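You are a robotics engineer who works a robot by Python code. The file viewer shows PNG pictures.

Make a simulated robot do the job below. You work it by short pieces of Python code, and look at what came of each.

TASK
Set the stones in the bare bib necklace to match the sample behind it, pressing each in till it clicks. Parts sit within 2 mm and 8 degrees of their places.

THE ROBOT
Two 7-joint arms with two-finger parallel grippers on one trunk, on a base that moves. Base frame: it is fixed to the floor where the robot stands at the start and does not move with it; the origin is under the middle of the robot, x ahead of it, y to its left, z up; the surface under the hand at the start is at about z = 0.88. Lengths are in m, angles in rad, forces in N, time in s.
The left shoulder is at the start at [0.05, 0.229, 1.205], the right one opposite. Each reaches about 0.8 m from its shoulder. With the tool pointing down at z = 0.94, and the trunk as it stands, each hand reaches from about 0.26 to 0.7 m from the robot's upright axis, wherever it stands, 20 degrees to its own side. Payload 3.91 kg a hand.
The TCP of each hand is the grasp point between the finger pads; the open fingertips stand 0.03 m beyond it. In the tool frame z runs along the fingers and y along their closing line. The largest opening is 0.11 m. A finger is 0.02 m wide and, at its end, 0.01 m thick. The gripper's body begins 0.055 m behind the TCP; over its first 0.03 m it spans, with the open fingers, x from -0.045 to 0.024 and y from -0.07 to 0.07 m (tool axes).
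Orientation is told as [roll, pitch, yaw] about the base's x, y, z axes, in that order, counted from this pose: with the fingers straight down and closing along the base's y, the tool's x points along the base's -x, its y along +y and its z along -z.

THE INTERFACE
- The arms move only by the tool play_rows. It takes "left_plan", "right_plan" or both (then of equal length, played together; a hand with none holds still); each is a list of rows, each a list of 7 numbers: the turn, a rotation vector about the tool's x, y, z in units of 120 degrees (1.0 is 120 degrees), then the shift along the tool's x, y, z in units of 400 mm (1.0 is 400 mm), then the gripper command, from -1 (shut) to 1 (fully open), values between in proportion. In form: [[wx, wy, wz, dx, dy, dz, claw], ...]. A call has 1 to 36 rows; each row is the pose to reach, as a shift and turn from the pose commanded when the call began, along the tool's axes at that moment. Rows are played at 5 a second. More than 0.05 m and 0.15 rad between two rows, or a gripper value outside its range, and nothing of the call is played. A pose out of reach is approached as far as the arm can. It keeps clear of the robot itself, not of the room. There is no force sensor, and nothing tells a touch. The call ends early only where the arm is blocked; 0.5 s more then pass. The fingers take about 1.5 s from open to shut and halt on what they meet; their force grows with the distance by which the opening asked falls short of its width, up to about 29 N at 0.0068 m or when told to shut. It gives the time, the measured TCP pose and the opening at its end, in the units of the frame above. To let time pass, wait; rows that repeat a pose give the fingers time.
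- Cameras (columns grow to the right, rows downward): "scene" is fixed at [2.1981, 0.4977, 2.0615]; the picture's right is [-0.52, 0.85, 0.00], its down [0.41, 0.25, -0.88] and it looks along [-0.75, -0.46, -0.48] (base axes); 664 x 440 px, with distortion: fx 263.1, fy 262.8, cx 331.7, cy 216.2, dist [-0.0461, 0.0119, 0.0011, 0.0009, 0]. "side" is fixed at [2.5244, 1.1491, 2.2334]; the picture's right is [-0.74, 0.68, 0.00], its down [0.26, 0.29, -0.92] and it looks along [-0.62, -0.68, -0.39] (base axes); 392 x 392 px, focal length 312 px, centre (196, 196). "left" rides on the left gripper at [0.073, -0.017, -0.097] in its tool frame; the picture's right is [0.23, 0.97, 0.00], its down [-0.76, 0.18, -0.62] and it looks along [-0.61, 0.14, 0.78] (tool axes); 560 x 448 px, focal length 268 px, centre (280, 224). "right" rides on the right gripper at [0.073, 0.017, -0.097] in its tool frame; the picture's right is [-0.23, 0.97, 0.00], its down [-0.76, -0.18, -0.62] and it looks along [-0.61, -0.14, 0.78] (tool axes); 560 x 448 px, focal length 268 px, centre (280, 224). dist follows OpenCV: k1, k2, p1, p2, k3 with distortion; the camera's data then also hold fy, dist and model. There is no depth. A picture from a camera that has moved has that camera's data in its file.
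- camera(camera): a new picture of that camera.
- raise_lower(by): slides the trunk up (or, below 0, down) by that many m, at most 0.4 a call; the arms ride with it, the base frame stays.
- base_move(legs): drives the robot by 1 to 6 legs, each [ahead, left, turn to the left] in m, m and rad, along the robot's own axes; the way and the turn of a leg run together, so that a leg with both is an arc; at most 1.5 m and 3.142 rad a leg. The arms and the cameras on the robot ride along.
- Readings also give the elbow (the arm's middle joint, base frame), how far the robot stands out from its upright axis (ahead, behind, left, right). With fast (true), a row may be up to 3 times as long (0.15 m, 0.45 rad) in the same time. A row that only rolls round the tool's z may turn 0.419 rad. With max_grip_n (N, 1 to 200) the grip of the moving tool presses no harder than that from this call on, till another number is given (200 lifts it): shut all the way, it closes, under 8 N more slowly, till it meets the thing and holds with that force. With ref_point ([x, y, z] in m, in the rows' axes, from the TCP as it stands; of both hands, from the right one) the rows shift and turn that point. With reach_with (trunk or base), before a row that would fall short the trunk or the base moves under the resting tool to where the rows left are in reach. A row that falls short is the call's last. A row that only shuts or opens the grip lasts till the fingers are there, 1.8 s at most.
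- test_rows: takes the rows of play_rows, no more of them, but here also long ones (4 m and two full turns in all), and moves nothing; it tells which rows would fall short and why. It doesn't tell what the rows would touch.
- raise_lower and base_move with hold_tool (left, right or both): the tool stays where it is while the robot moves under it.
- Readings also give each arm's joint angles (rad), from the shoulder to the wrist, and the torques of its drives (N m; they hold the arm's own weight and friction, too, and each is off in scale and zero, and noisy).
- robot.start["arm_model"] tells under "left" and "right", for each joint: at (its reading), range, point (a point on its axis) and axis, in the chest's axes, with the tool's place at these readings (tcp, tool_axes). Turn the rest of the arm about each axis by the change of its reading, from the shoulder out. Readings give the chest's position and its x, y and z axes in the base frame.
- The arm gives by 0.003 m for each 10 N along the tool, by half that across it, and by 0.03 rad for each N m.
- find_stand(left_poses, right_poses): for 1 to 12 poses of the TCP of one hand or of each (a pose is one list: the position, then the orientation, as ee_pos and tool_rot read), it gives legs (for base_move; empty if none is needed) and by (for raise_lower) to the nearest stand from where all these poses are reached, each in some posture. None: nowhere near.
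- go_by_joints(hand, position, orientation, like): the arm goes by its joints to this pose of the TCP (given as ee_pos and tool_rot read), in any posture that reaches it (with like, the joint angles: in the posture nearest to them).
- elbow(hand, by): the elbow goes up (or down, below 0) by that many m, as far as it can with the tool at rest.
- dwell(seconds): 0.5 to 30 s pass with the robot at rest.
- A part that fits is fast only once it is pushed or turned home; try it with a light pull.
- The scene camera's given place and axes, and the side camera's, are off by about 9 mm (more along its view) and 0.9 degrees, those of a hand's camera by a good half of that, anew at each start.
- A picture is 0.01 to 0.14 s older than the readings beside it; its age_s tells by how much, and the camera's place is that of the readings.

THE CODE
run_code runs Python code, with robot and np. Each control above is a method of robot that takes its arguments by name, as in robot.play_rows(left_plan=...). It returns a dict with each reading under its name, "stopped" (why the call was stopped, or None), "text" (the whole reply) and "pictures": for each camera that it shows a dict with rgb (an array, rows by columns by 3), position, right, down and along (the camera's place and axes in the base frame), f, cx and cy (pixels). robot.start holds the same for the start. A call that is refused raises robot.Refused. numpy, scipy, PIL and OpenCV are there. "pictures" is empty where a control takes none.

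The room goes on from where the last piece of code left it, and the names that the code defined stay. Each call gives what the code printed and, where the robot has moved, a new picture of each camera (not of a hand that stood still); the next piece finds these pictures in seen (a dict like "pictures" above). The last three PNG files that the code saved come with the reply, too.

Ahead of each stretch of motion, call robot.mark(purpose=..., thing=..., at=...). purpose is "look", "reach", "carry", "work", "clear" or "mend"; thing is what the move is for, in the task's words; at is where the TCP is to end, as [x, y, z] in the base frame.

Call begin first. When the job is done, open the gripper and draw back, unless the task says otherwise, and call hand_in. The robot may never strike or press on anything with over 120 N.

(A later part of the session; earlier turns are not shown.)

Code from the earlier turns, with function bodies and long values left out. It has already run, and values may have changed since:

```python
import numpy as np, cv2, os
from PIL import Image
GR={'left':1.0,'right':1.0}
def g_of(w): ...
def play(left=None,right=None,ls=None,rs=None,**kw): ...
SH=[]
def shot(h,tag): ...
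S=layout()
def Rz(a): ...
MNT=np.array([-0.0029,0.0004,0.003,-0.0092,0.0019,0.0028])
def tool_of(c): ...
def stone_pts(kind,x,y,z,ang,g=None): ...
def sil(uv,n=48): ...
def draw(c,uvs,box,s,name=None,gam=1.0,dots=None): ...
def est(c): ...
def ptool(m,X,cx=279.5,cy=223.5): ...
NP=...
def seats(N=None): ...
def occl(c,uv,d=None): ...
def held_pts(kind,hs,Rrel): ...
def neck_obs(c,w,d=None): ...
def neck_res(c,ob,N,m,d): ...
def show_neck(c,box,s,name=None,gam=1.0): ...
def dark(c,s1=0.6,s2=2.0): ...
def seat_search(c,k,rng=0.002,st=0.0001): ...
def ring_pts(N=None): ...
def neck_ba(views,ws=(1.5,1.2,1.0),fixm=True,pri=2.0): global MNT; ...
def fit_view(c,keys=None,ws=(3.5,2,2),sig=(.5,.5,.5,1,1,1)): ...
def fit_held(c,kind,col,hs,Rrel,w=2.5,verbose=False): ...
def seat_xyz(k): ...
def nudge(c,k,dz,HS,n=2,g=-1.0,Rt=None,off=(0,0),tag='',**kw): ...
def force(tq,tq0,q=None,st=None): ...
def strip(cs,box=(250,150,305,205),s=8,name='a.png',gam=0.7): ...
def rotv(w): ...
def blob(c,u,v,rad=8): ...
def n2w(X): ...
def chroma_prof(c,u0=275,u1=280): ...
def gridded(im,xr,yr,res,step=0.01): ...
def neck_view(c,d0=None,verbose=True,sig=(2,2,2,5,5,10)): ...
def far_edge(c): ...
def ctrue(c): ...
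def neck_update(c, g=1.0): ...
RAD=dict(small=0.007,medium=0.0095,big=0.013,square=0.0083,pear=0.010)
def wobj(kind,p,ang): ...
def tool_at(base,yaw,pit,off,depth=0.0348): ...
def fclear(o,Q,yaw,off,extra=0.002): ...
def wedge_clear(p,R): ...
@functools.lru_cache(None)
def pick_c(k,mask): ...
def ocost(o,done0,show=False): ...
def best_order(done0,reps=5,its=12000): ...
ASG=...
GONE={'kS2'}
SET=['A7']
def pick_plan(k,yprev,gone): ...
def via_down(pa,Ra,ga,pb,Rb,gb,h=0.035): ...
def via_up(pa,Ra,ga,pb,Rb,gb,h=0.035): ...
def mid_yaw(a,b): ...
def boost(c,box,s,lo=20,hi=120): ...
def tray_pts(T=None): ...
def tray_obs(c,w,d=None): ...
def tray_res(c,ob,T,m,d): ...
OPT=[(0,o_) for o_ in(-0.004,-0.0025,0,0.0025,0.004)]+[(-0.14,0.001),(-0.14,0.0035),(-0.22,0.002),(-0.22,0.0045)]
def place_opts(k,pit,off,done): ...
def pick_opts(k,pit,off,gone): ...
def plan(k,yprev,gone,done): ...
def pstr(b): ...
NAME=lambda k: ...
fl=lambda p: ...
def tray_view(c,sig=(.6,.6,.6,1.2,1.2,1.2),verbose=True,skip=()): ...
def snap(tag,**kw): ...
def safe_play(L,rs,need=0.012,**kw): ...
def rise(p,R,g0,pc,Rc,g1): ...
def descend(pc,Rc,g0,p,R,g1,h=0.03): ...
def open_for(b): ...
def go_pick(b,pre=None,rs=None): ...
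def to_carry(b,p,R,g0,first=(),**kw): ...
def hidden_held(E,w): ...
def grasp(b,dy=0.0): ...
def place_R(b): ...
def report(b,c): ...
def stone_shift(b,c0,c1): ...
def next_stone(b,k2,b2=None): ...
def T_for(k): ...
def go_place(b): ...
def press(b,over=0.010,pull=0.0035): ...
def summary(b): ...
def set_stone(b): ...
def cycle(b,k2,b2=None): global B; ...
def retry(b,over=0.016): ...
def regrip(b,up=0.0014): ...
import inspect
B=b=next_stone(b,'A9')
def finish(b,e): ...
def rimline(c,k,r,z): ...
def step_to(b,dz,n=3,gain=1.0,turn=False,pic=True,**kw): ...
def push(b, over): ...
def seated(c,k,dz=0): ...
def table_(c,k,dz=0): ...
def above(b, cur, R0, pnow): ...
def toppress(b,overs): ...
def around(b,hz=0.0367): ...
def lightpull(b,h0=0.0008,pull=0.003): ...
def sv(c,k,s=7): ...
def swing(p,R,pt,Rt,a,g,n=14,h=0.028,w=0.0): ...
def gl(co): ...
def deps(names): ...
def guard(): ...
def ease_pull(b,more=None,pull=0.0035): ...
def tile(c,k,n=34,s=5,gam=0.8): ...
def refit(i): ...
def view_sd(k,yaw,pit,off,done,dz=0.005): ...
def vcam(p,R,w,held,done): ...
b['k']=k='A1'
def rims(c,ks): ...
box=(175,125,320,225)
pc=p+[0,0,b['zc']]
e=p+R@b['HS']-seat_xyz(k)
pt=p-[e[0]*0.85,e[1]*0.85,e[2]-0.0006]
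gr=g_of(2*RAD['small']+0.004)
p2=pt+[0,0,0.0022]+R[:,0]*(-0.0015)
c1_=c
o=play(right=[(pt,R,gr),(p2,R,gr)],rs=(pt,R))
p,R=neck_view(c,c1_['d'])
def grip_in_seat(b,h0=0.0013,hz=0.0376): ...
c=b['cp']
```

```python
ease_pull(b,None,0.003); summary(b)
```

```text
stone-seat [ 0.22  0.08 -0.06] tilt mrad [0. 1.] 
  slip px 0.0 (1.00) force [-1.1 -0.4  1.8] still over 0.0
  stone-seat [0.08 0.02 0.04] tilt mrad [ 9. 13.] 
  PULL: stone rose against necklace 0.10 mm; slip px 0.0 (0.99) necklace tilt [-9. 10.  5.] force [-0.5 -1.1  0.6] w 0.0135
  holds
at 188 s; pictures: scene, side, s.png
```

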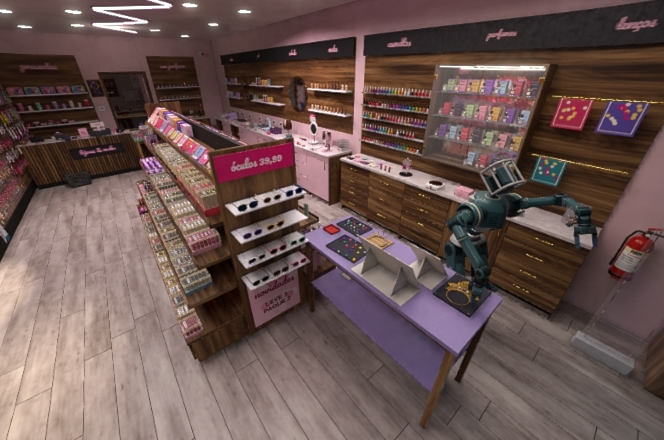

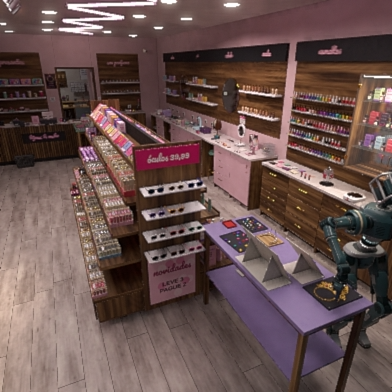

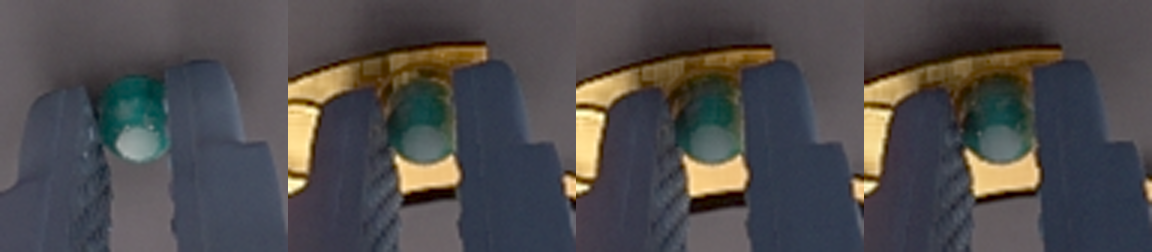

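```python
OPT_ALL=list(OPT); OPT=[o_ for o_ in OPT_ALL if o_[0]==0]
g_=set(GONE); d_=SET+['A1']; y_=b['y']
for kk in ['A9','A8','A3','A2','B1','B2','B3','B4','B5','B6','B7','C1','C2','C3']:
    q=plan(kk,y_,g_,d_)
    if q is None: print(kk,None)
    else: print(pstr(q),view_sd(kk,q['y'],0,q['off'],d_)[0].round(2)); y_=q['y']
    g_.add(ASG[kk]); d_.append(kk)
```

```text
A9 tS2 pit 0.00 off -4.0 | pick yaw -194 finger 4.5 stand 143 seen 7 | place yaw -108 finger 17.6 stand 18 [0.12 0.1  0.23]
A8 wS4 pit 0.00 off -2.5 | pick yaw -104 finger 5.6 stand 24 seen 3 | place yaw -90 finger 2.3 stand 17 [0.08 0.08 0.17]
A3 kS1 pit 0.00 off 4.0 | pick yaw -104 finger 2.7 stand 31 seen 1 | place yaw -135 finger 5.5 stand 104 [0.07 0.06 0.16]
A2 wS1 pit 0.00 off 2.5 | pick yaw -194 finger 8.2 stand 120 seen 3 | place yaw -153 finger 6.8 stand 113 [0.16 0.1  0.27]
B1 pM1 pit 0.00 off 4.0 | pick yaw -194 finger 5.4 stand 162 seen 1 | place yaw -225 finger 8.4 stand 140 [0.1  0.06 0.27]
B2 tM1 pit 0.00 off 2.5 | pick yaw -201 finger 10.2 stand 43 seen 2 | place yaw -180 finger 6.1 stand 113 [0.14 0.07 0.3 ]
B3 kM1 pit 0.00 off 4.0 | pick yaw -171 finger 16.5 stand 132 seen 6 | place yaw -168 finger 7.7 stand 83 [0.12 0.09 0.33]
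B4 yM pit 0.00 off 4.0 | pick yaw -126 finger 0.8 stand 7 seen 1 | place yaw -156 finger 7.0 stand 53 [0.08 0.08 0.16]
B5 kM2 pit 0.00 off 4.0 | pick yaw -156 finger 14.8 stand 106 seen 6 | place yaw -141 finger 5.6 stand 25 [0.06 0.07 0.12]
B6 tM2 pit 0.00 off -4.0 | pick yaw -51 finger 13.7 stand 173 seen 3 | place yaw -54 finger 1.8 stand 19 [0.07 0.08 0.23]
B7 pM2 pit 0.00 off 4.0 | pick yaw -66 finger 16.4 stand 59 seen 5 | place yaw -108 finger 2.3 stand 6 [0.09 0.08 0.23]
C1 sq1 pit 0.00 off -4.0 | pick yaw -270 finger 30.7 stand 23 seen 3 | place yaw -63 finger 13.6 stand 115 [0.29 0.47 0.76]
C2 big pit 0.00 off 0.0 | pick yaw -141 finger 8.9 stand 211 seen 2 | place yaw -168 finger 8.9 stand 75 [0.14 0.12 0.28]
C3 sq2 pit 0.00 off 0.0 | pick yaw -202 finger 10.7 stand 58 seen 2 | place yaw -153 finger 5.7 stand 35 [0.19 0.2  0.38]
at 188 s; pictures: none, as the robot has not moved
```

```python
import textwrap
src=inspect.getsource(grasp).replace("o=play(right=L,rs=(p,R),max_grip_n=20)","o=play(right=L,rs=(p,R),max_grip_n=200)").replace("2*RAD[s_['kind']]-0.0013))<0.0015","2*RAD[s_['kind']]-0.0016))<0.0015")
SRC={'grasp':src}; exec(src)
def clean():
    for f_ in('a.png','b.png','c.png','s.png'):
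        if os.path.exists(f_): os.remove(f_)
guard(); clean(); B=b=next_stone(b,'A9')
cl=shot('left','sampleL'); draw(cl,[],(0,80,130,240),6,'b.png',0.8); os.remove('c.png')
```

```text
necklace shift mm [0.4 0.7] yaw mrad 12.7 tip [-0.3 -1.5]
A9 tS2 pit 0.00 off -4.0 | pick yaw -194 finger 4.5 stand 143 seen 7 | place yaw -108 finger 17.6 stand 19
  view n 44 27 rms 0.18 d [-0.  -0.5  0.9 -1.6 -0.4 -0.1] sd [1.   1.06 1.62]
t 197.8 tcp [0.6578, -0.2276, 0.931] rot [0.001, 0.0, 2.9] w 0.0233 q [0.237, 1.861, -0.894, 1.459, -1.155, 0.995, 0.78] elb [0.4269, -0.3451, 1.2769] sw 51 st [-0.025 -0.063  0.937] zc 1.203
  tray view ['rM', 'kS1', 'gS', 'sq2', 'kM2', 'tS2', 'big'] 33 rms 0.34 d [ 0.9 -1.4 -0.1 -0.  -0.3  1.4] sd [0.08 0.08 0.11]
  stone in tool [-4.63 -1.46 47.41] wanted [-4.  -0.  46.5]
at 198 s; pictures: scene, right, left, side, a.png, b.png
```

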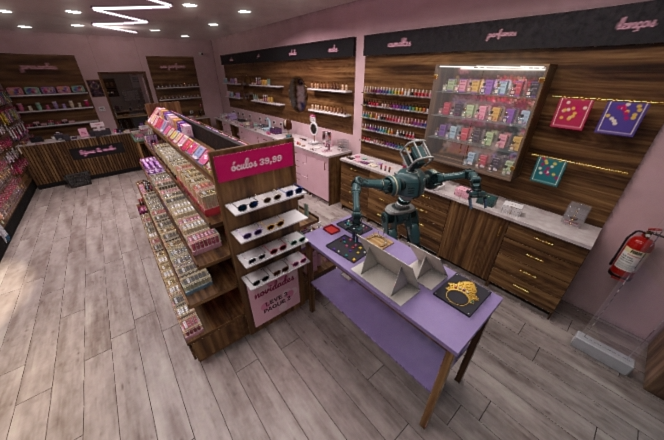

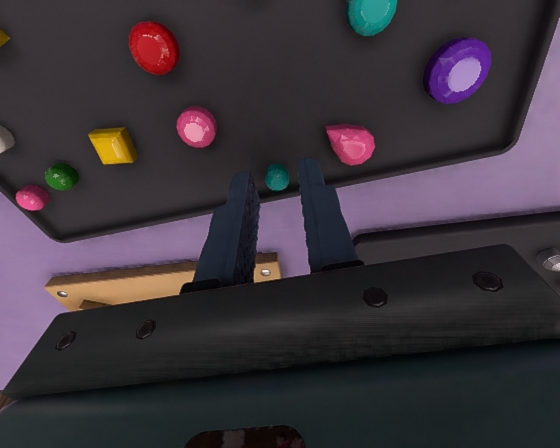

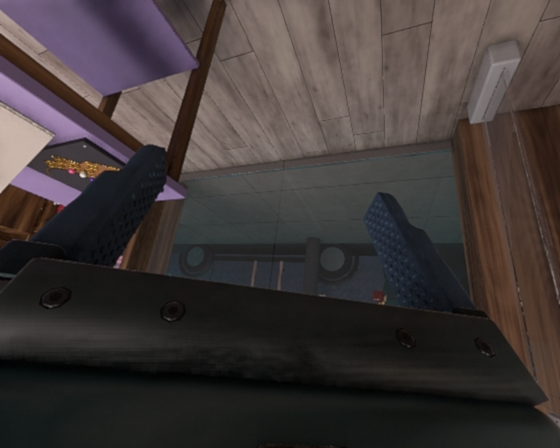

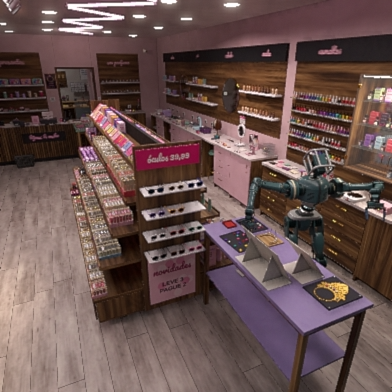

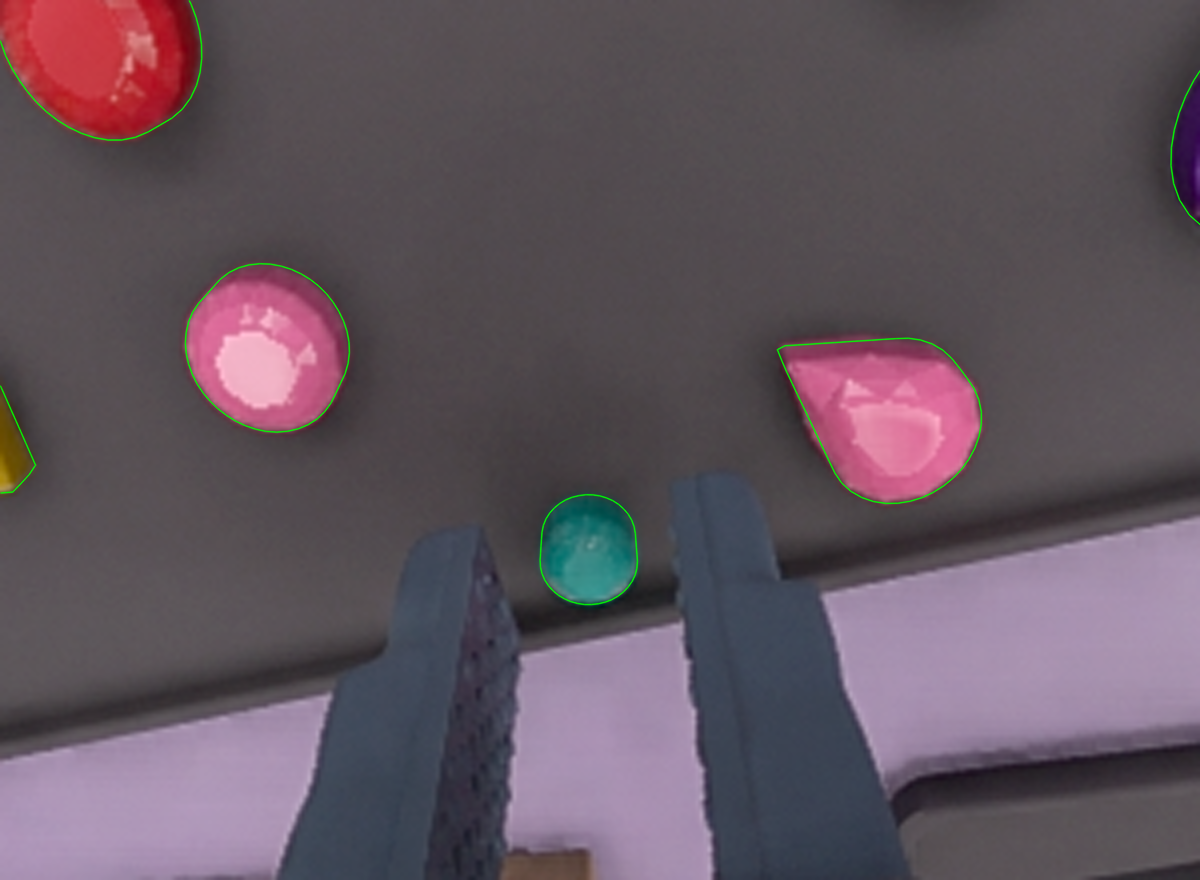

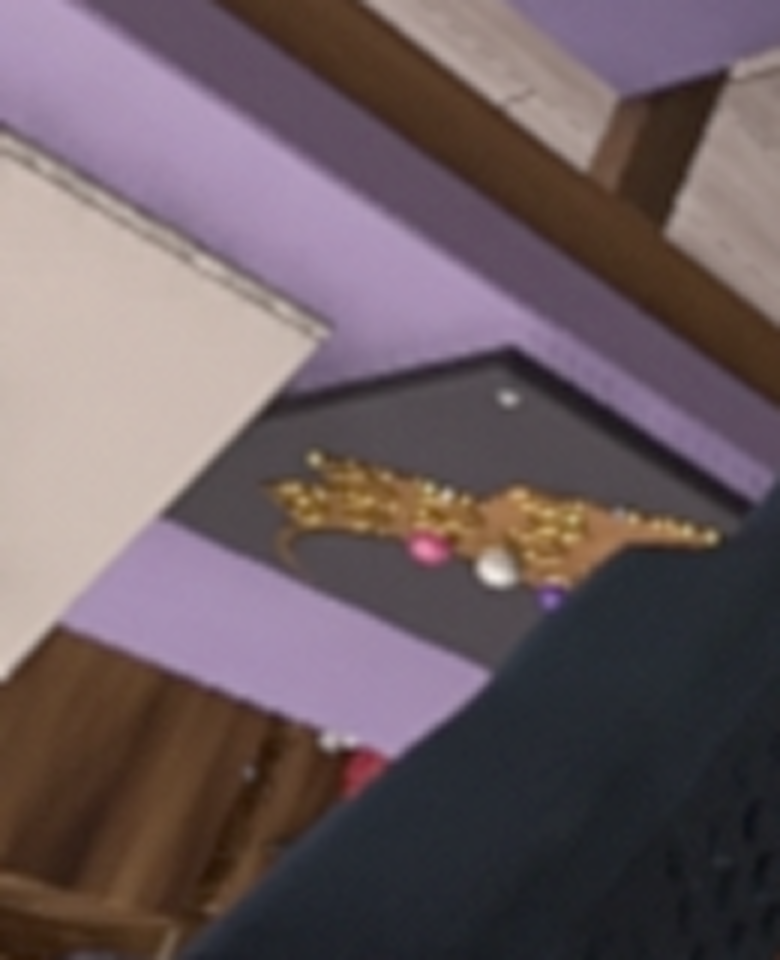

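```python
clean(); grasp(b); os.rename('b.png','c.png'); e=go_place(b)
draw(b['c'],[sil(ptool(MNT,b['held']))[0]],(235,135,335,225),8,'b.png',0.6);
```

```text
local [ 0.11 -0.08]
  tray view ['rM', 'kS1', 'gS', 'sq2', 'kM2', 'big'] 29 rms 0.36 d [ 0.2 -1.2  0.7 -0.5 -0.3  1. ] sd [0.07 0.08 0.11]
  width 0.0128 by map [-4.210e+00 -3.000e-02  3.523e+01]
  by outline [-4.15 -0.2  35.23] 24
t 208.7 tcp [0.8176, 0.4957, 0.9391] rot [-0.003, -0.003, -1.887] w 0.0127 q [0.251, 1.791, -0.707, 1.702, -1.395, 1.108, -0.326] elb [0.6428, 0.2885, 1.2592] sw 63 st [0.181 0.564 0.943] zc 1.2014
  view n 434 70 rms 0.22 d [ 0.2 -0.4 -1.5 -5.5 -2.9  1.8] sd [0.11 0.17 0.19]
  stone-seat [1.57 0.32 6.87] tilt mrad [-3.  5.]
at 209 s; pictures: scene, right, left, side, c.png, a.png, b.png
```

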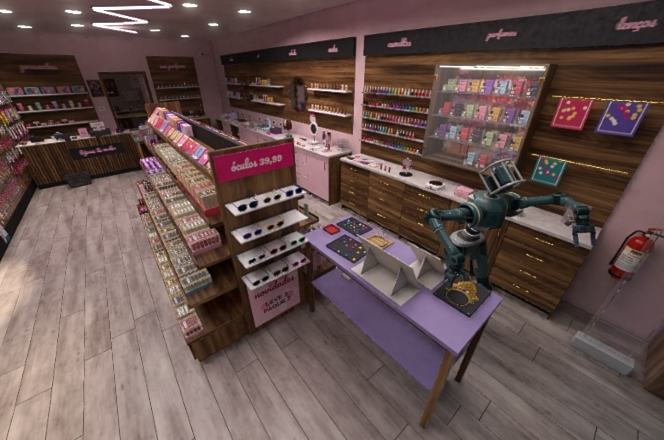

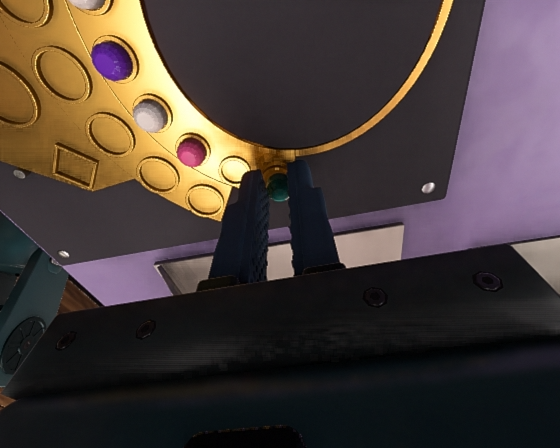

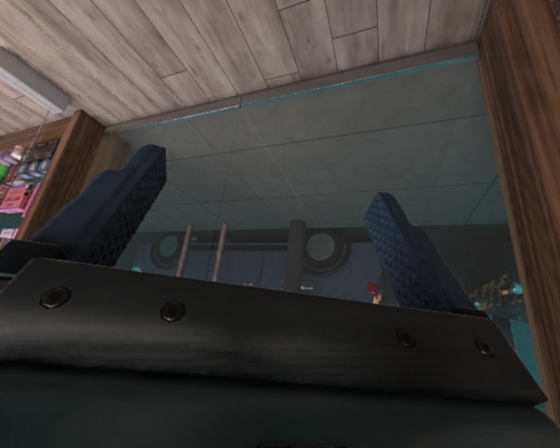

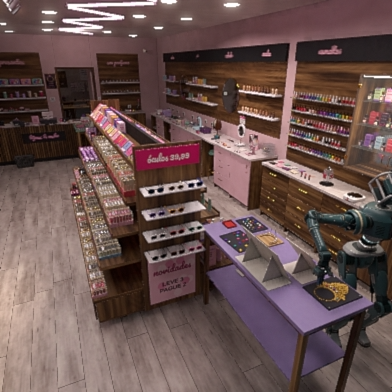

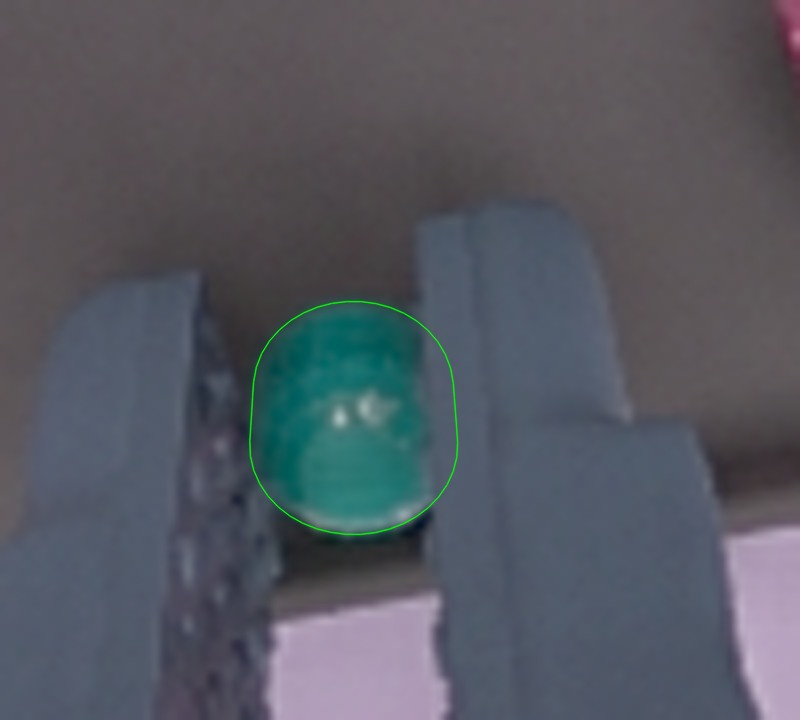

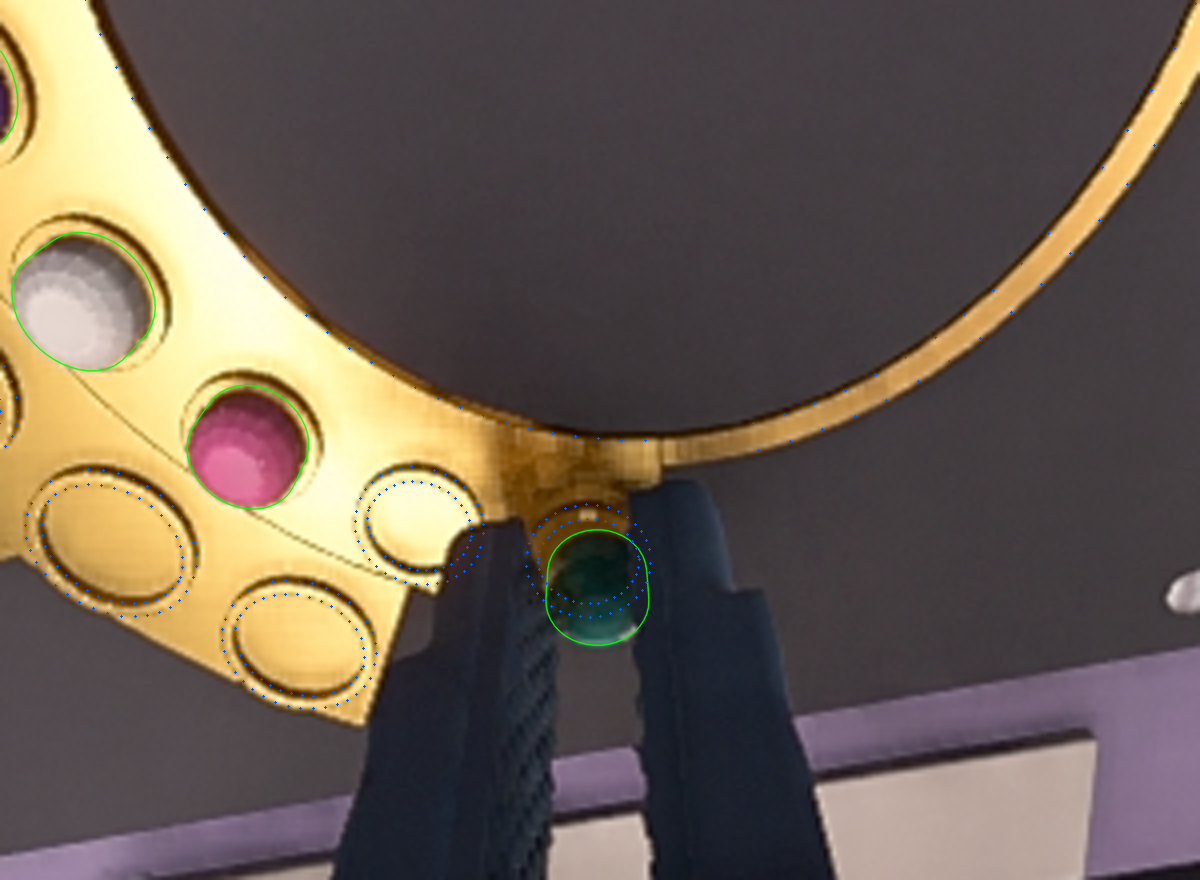

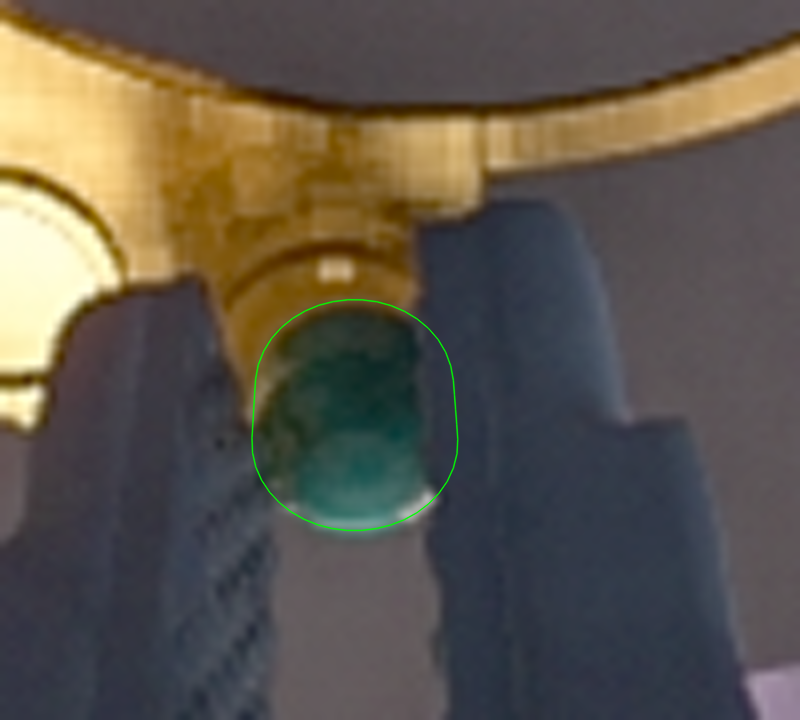

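```python
clean(); k='A9'
e=step_to(b,0.0042,gain=0.85,pic=False)
e=step_to(b,0.0006,gain=0.85,pic=False)
if e[2]<2.0 and np.hypot(*e[:2])<0.6:
    s_=push(b,0.0085); c=b['cp']
    Image.fromarray(np.hstack([tile(x,k,28,8,0.55) for x in(b['c0'],c)])).save('b.png')
else: Image.fromarray(tile(b['c'],k,28,8,0.55)).save('b.png')
```

```text
view n 438 69 rms 0.24 d [ 0.2 -0.7 -0.2 -6.5 -5.5  1.5] sd [0.1  0.16 0.18]
  stone-seat [ 0.23 -1.11  4.42] tilt mrad [-3.  5.] 
  force [-0. -0. -0.]
  view n 424 66 rms 0.24 d [ 0.6 -0.4 -1.2 -4.8 -5.6  0.7] sd [0.11 0.15 0.18]
  stone-seat [-0.27 -0.07  1.19] tilt mrad [-5.  4.] 
  force [-1.1  0.1  3.2]
  stone-seat [-0.15 -0.1   0.3 ] tilt mrad [-5.  7.] 
  peak: sank 0.90 slip px 0.0 (0.98) force [-2.1 -0.5 15.8] w 0.0127 d [-0.2 -1.3 -0.6 -3.7 -3.1  2.5]
at 211 s; pictures: scene, right, side, b.png
```

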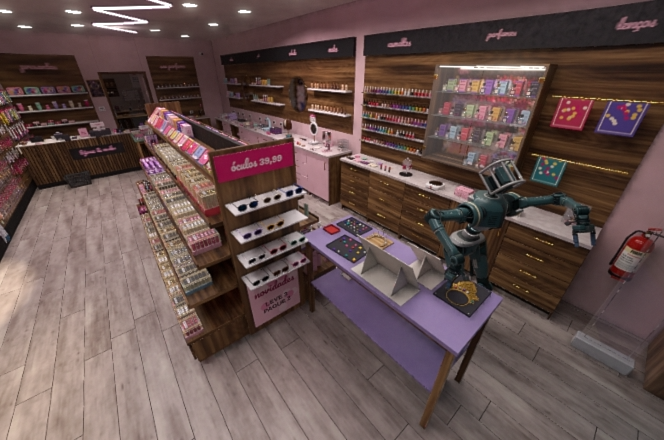

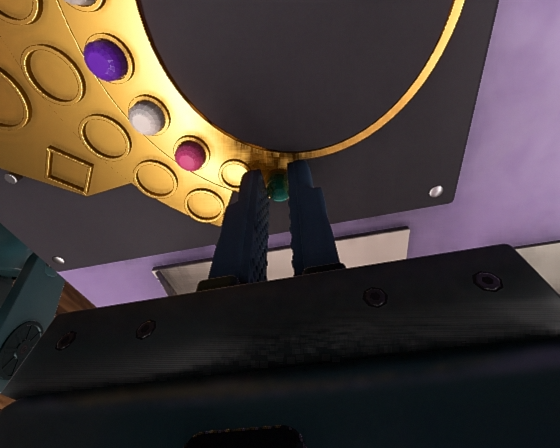

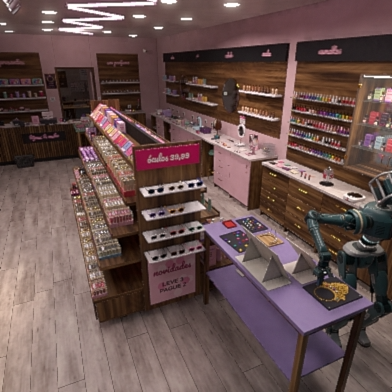

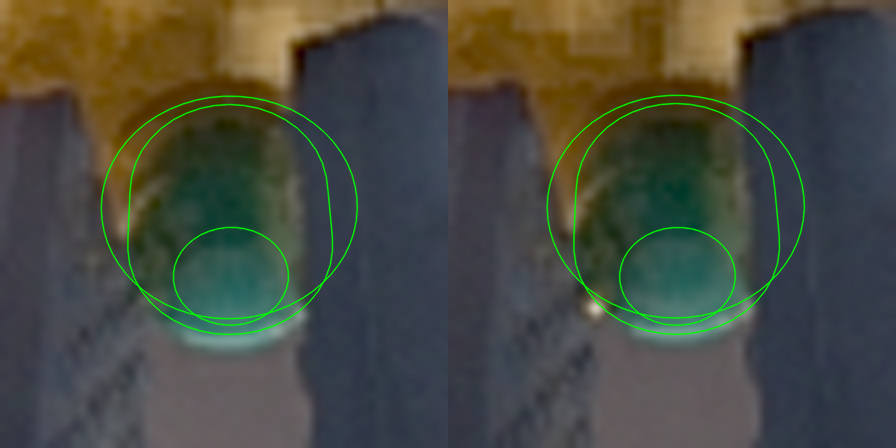

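```python
ease_pull(b,None,0.003); summary(b)
```

```text
stone-seat [-0.25 -0.13  0.18] tilt mrad [-2.  5.] 
  slip px 0.1 (0.99) force [-1.1 -0.7  2.7] still over 0.4
  stone-seat [-0.11  0.02  0.52] tilt mrad [ 2. -3.] 
  PULL: stone rose against necklace 0.34 mm; slip px 0.0 (0.98) necklace tilt [9. 5. 5.] force [ 0.9  0.5 -2.7] w 0.0134
  holds
at 213 s; pictures: scene, side, s.png
```

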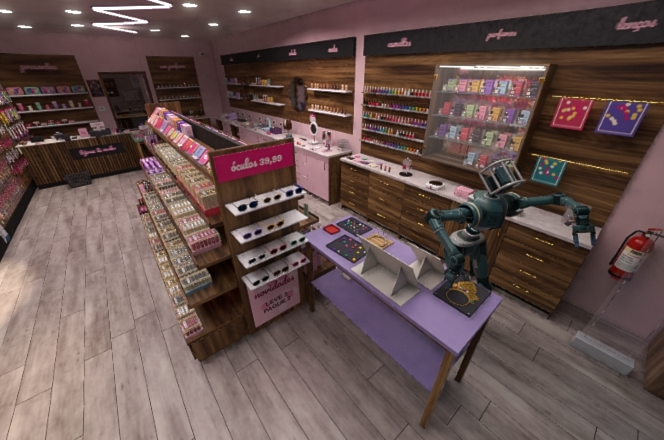

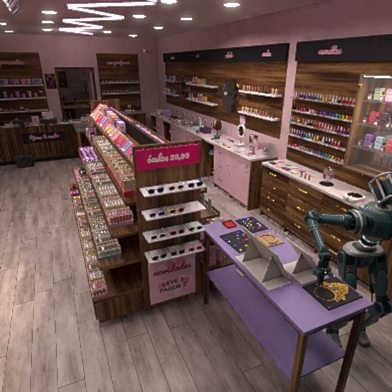

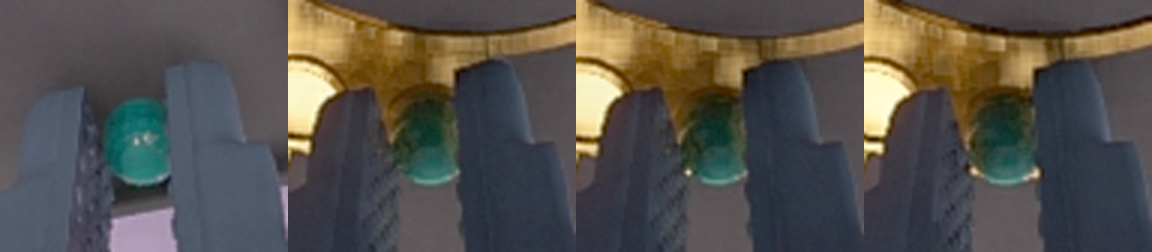

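```python
print('hand rose',(tool_of(b['strip'][2])[0]-tool_of(b['strip'][1])[0])[2]*1e3,(b['strip'][2]['ee'][0]-b['strip'][1]['ee'][0])[2]*1e3)
def recentre(b,dz=0.0006):
    k=b['k']; p,R=est(b['c']); e=p+R@b['HS']-seat_xyz(k); pc=p+[0,0,b['zc']]; tg=p-e+[0,0,dz]
    o=play(right=[(np.r_[(pc+tg)[:2]/2,p[2]+0.0005],R,-1),(np.r_[tg[:2],p[2]+0.0003],R,-1),(tg,R,-1)],rs=(pc,R))
    c=snap('near',held=b['held']); neck_view(c,b['c']['d']); b['c']=c; e2=report(b,c); b['zc']=dz-e2[2]*1e-3; return e2
def finish(b,e):
    rot=S[b['k']]['kind'] in('square','pear')
    if np.hypot(*e[:2])>1.2 or e[2]>9.5 or rot: e=step_to(b,0.0042,gain=0.85,turn=rot,pic=False)
    e=step_to(b,0.0006,gain=0.85,pic=False)
    if e[2]>=1.95 and np.hypot(*e[:2])>0.35: e=recentre(b)
    if e[2]<2.1 and np.hypot(*e[:2])<0.65: push(b,0.0085); ease_pull(b,None,0.003)
    else: b['ok']=False; print('  NOT IN THE SEAT')
    summary(b)
def set_stone(b): finish(b,go_place(b))
def cycle(b,k2,b2=None):
    global B
    guard(); B=b2=next_stone(b,k2,b2); grasp(b2); set_stone(b2); return b2
clean(); B=b=next_stone(b,'A8'); os.remove('c.png')
cl=shot('left','sampleL'); draw(cl,[],(0,80,130,240),6,'b.png',0.8);
```

```text
hand rose 1.7207189368345643 2.6000000000000467
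necklace shift mm [0.2 1.2] yaw mrad 15.4 tip [-0.7 -1.4]
A8 wS4 pit 0.00 off -2.5 | pick yaw -104 finger 5.6 stand 24 seen 3 | place yaw -90 finger 2.2 stand 17
  view n 20 95 rms 0.19 d [-0.3 -1.5 -1.2 -0.6  0.4 15.1] sd [0.79 0.89 1.05]
t 222.3 tcp [0.743, -0.1041, 0.931] rot [0.002, -0.003, -1.815] w 0.0239 q [0.176, 1.621, -0.501, 1.452, -1.48, 1.257, -0.52] elb [0.53, -0.2972, 1.2133] sw 74 st [ 0.054 -0.038  0.955] zc 1.2027
  tray view ['yM', 'tM1', 'wS4', 'kS1', 'sq2'] 35 rms 0.37 d [-0.1 -1.5  1.  -1.3 -0.5 -1.6] sd [0.11 0.1  0.14]
  stone in tool [-1.76 -0.92 46.83] wanted [-2.5  0.  46.5]
at 222 s; pictures: scene, right, left, side, a.png, b.png
```

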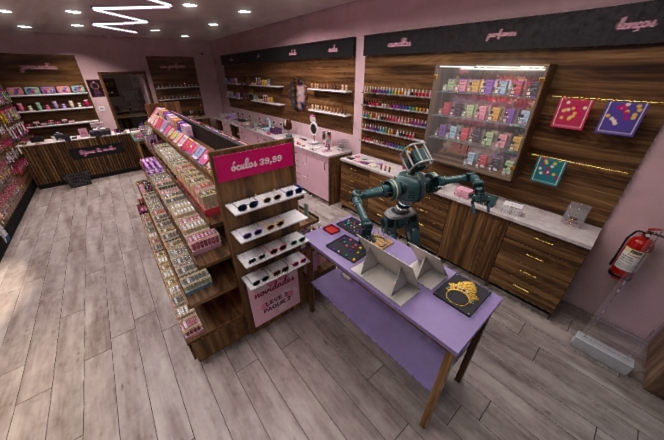

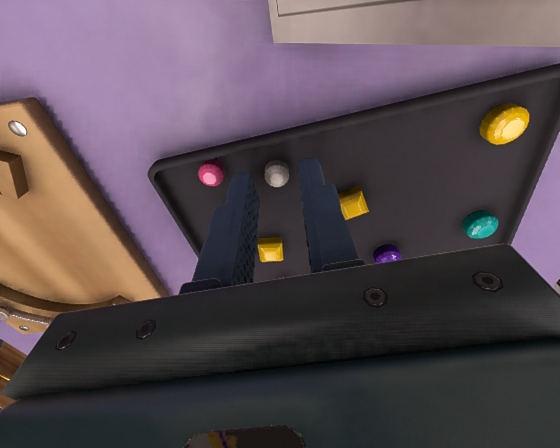

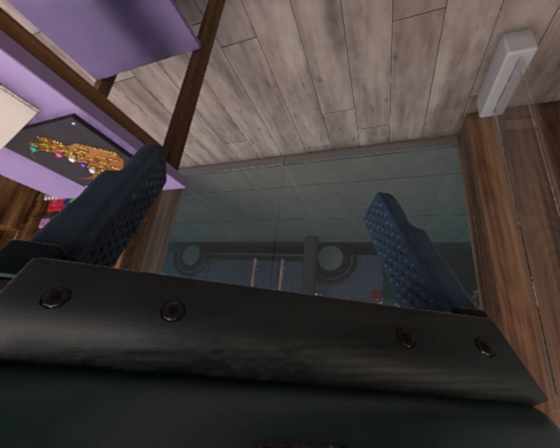

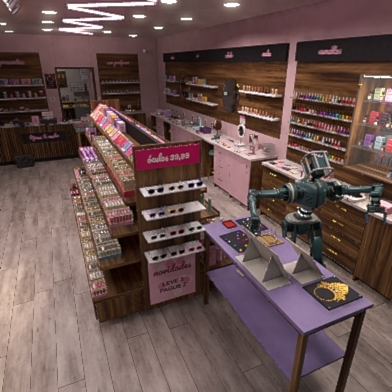

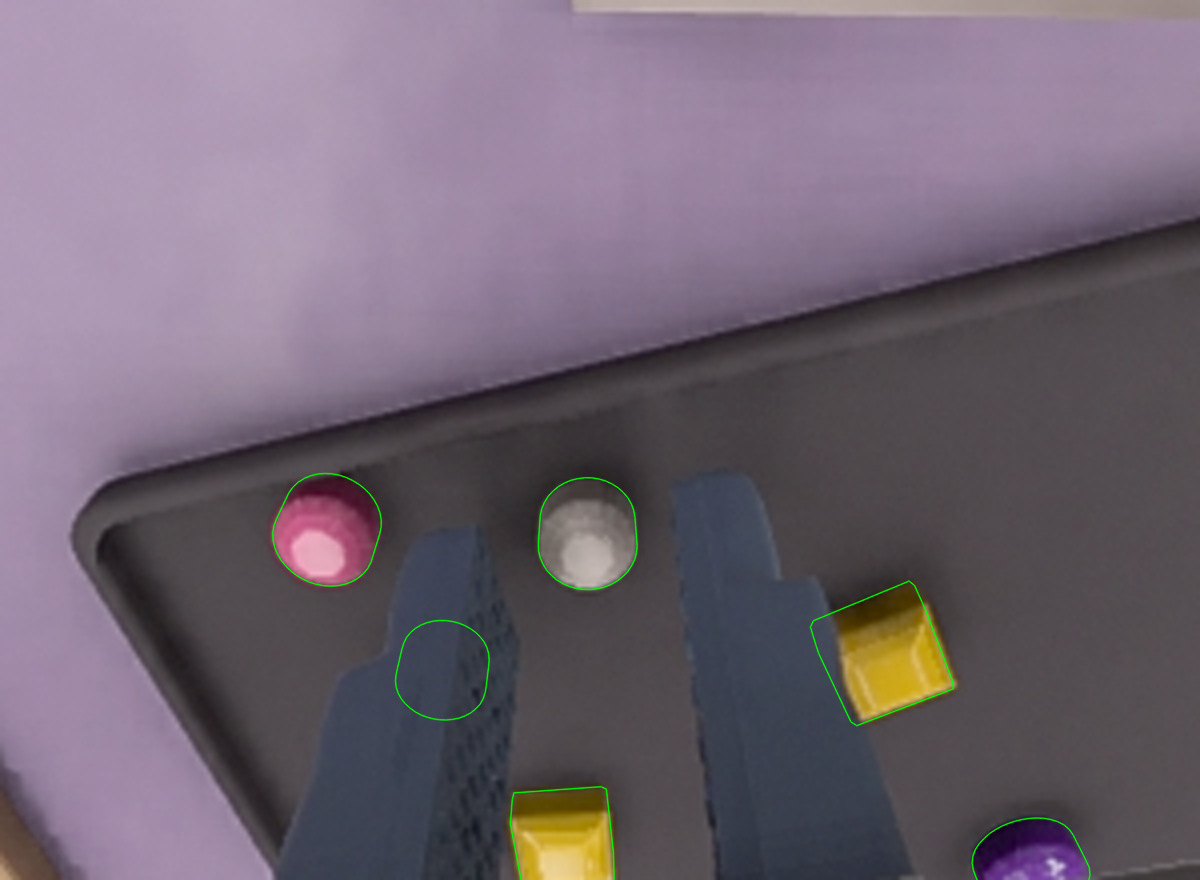

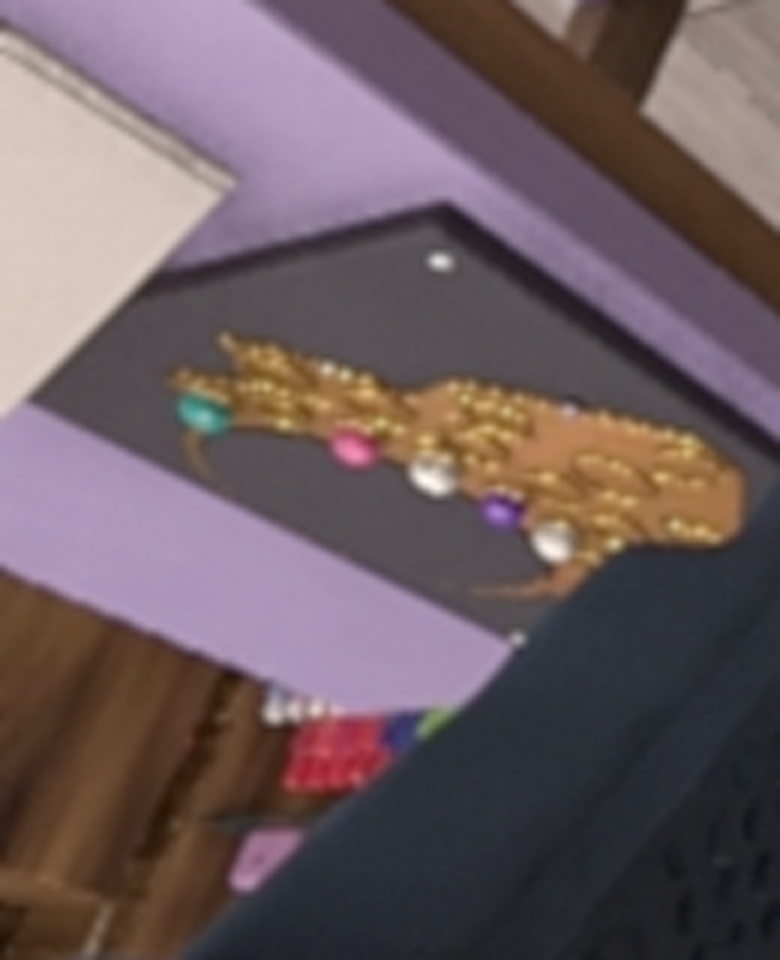

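```python
clean(); grasp(b); os.remove('b.png'); e=go_place(b)
draw(b['c'],[sil(ptool(MNT,b['held']))[0]],(235,135,335,225),6,'b.png',0.6);
```

```text
local [0.08 0.19]
  tray view ['yM', 'sq1', 'kS1'] 33 rms 0.33 d [-0.2 -0.3  0.1 -0.5 -0.8 -1.3] sd [0.1  0.11 0.14]
  width 0.0121 by map [-2.69  0.28 34.15]
  by outline [-2.69 -0.2  34.15] 14
t 232.1 tcp [0.7976, 0.5109, 0.9403] rot [-0.001, 0.003, -1.571] w 0.0121 q [0.262, 1.772, -0.672, 1.787, -1.452, 1.134, -0.539] elb [0.6392, 0.2862, 1.253] sw 66 st [0.179 0.562 0.933] zc 1.2021
  view n 331 82 rms 0.18 d [-0.1  0.4 -1.1 -1.9 -2.7  0.6] sd [0.1  0.16 0.13]
  stone-seat [-1.56 -0.12 10.22] tilt mrad [-4.  2.]
at 232 s; pictures: scene, right, left, side, a.png, b.png
```

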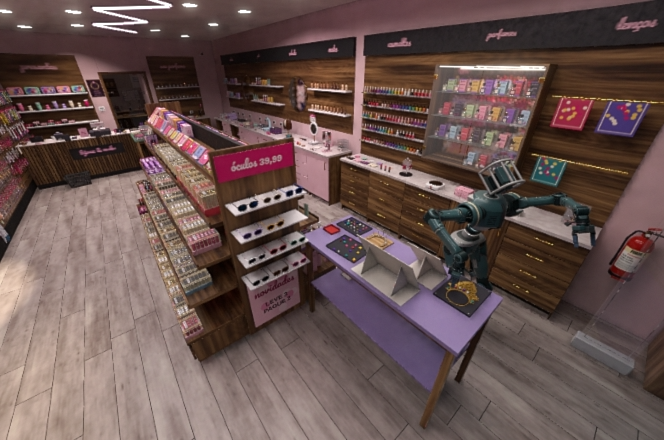

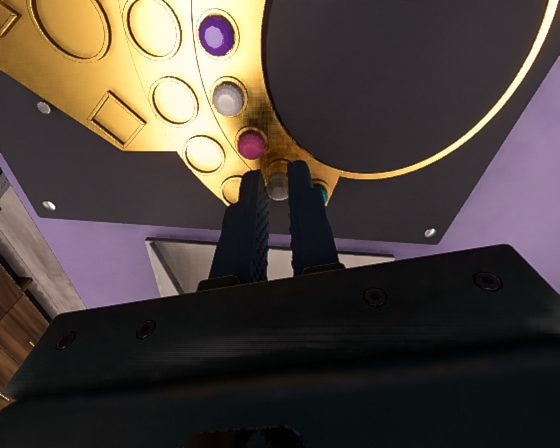

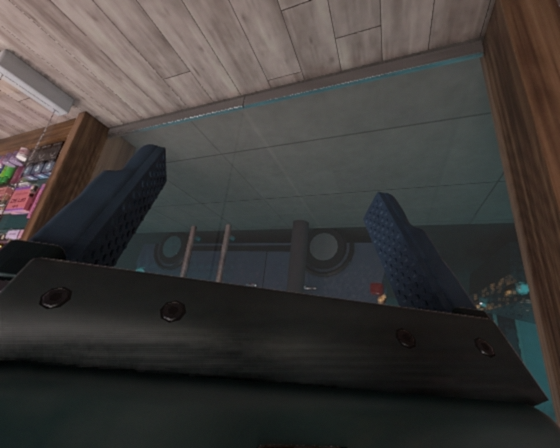

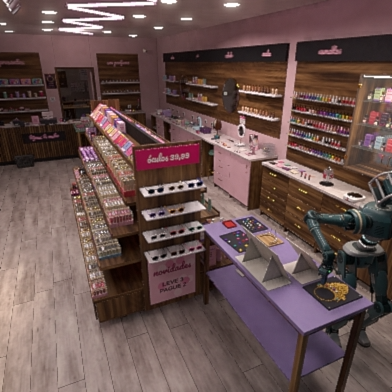

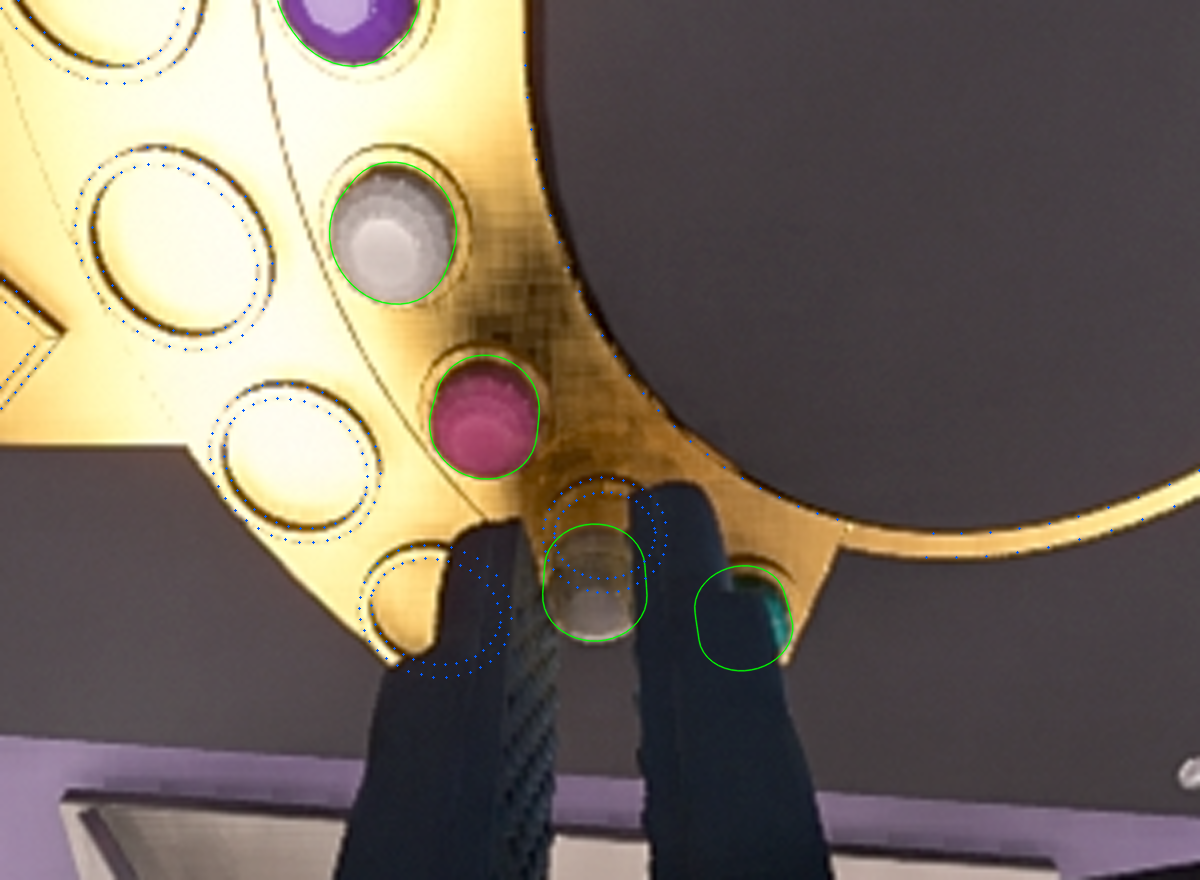

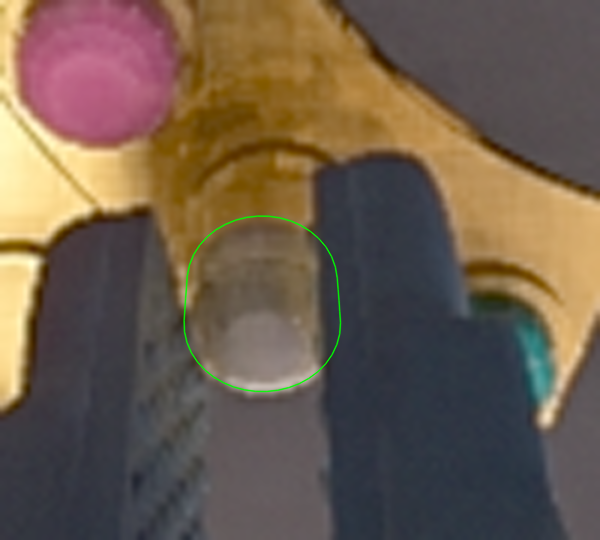

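```python
finish(b,e)
```

```text
view n 324 83 rms 0.20 d [-0.2 -0.4 -0.7 -1.6 -2.7 -0.6] sd [0.09 0.15 0.13]
  stone-seat [ 0.9  -0.55  4.76] tilt mrad [-4.  3.] 
  force [-0. -0. -0.]
  view n 327 79 rms 0.20 d [ 0.7 -0.6 -0.5 -1.9 -3.2  0.6] sd [0.09 0.14 0.13]
  stone-seat [0.08 0.5  1.59] tilt mrad [-5.  2.] 
  force [-1.1 -0.5  3.2]
  stone-seat [-0.04  0.19  0.57] tilt mrad [-9.  3.] 
  peak: sank 1.33 slip px -0.3 (0.96) force [-2.1 -0.7 14.3] w 0.012 d [-0.9 -0.6 -1.  -2.6 -0.7 -1.7]
  stone-seat [-0.07  0.18  0.59] tilt mrad [-5.  4.] 
  slip px -0.2 (0.97) force [ 0.8  0.4 -0.1] still over 0.4
  stone-seat [-0.15  0.24  0.66] tilt mrad [  0. -14.] 
  PULL: stone rose against necklace 0.28 mm; slip px 0.2 (0.98) necklace tilt [17.  8.  3.] force [-0.2  0.  -2. ] w 0.0134
  holds
at 236 s; pictures: scene, right, side, s.png
```

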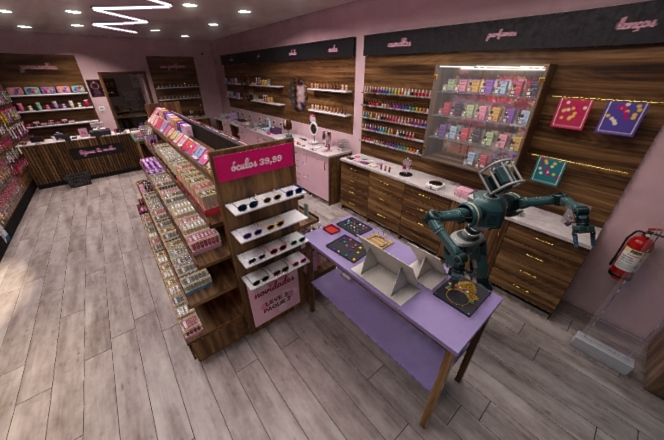

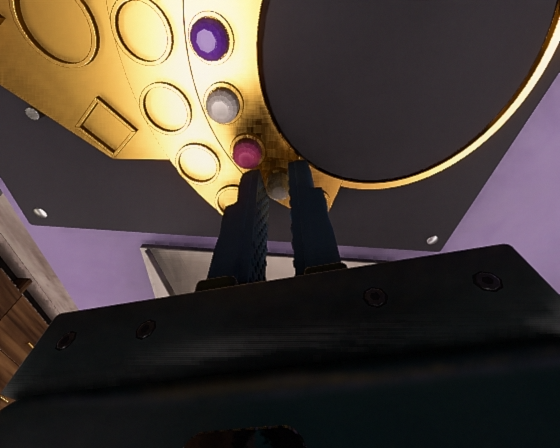

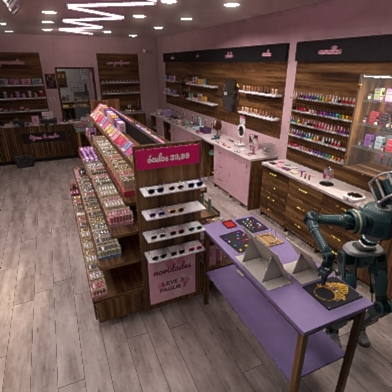

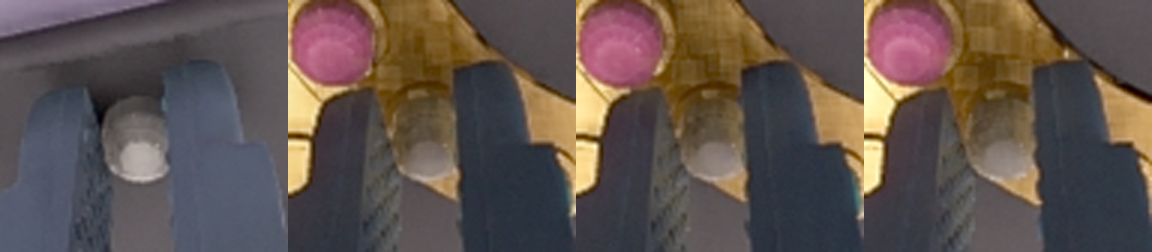

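```python
guard(); clean(); B=b=next_stone(b,'A3'); os.remove('c.png')
```

```text
necklace shift mm [0.4 1.3] yaw mrad 16.5 tip [-0.5 -1.5]
A3 kS1 pit 0.00 off 4.0 | pick yaw -104 finger 2.7 stand 31 seen 1 | place yaw -135 finger 5.5 stand 105
  view n 21 89 rms 0.13 d [-0.  -0.8  0.5 -0.6 -1.1  0.9] sd [0.79 0.91 1.13]
t 245.5 tcp [0.7101, -0.0923, 0.9309] rot [0.002, -0.001, -1.815] w 0.0215 q [0.141, 1.477, -0.291, 1.405, -1.641, 1.408, -0.536] elb [0.4885, -0.2897, 1.1685] sw 87 st [ 0.013 -0.027  0.93 ] zc 1.202
  tray view ['tM1', 'sq1', 'kS1'] 21 rms 0.37 d [ 0.4 -0.9  1.  -1.2 -1.1 -1.5] sd [0.11 0.15 0.23]
  stone in tool [ 5.48 -1.22 47.68] wanted [ 4.  -0.  46.5]
at 246 s; pictures: scene, right, left, side, a.png
```

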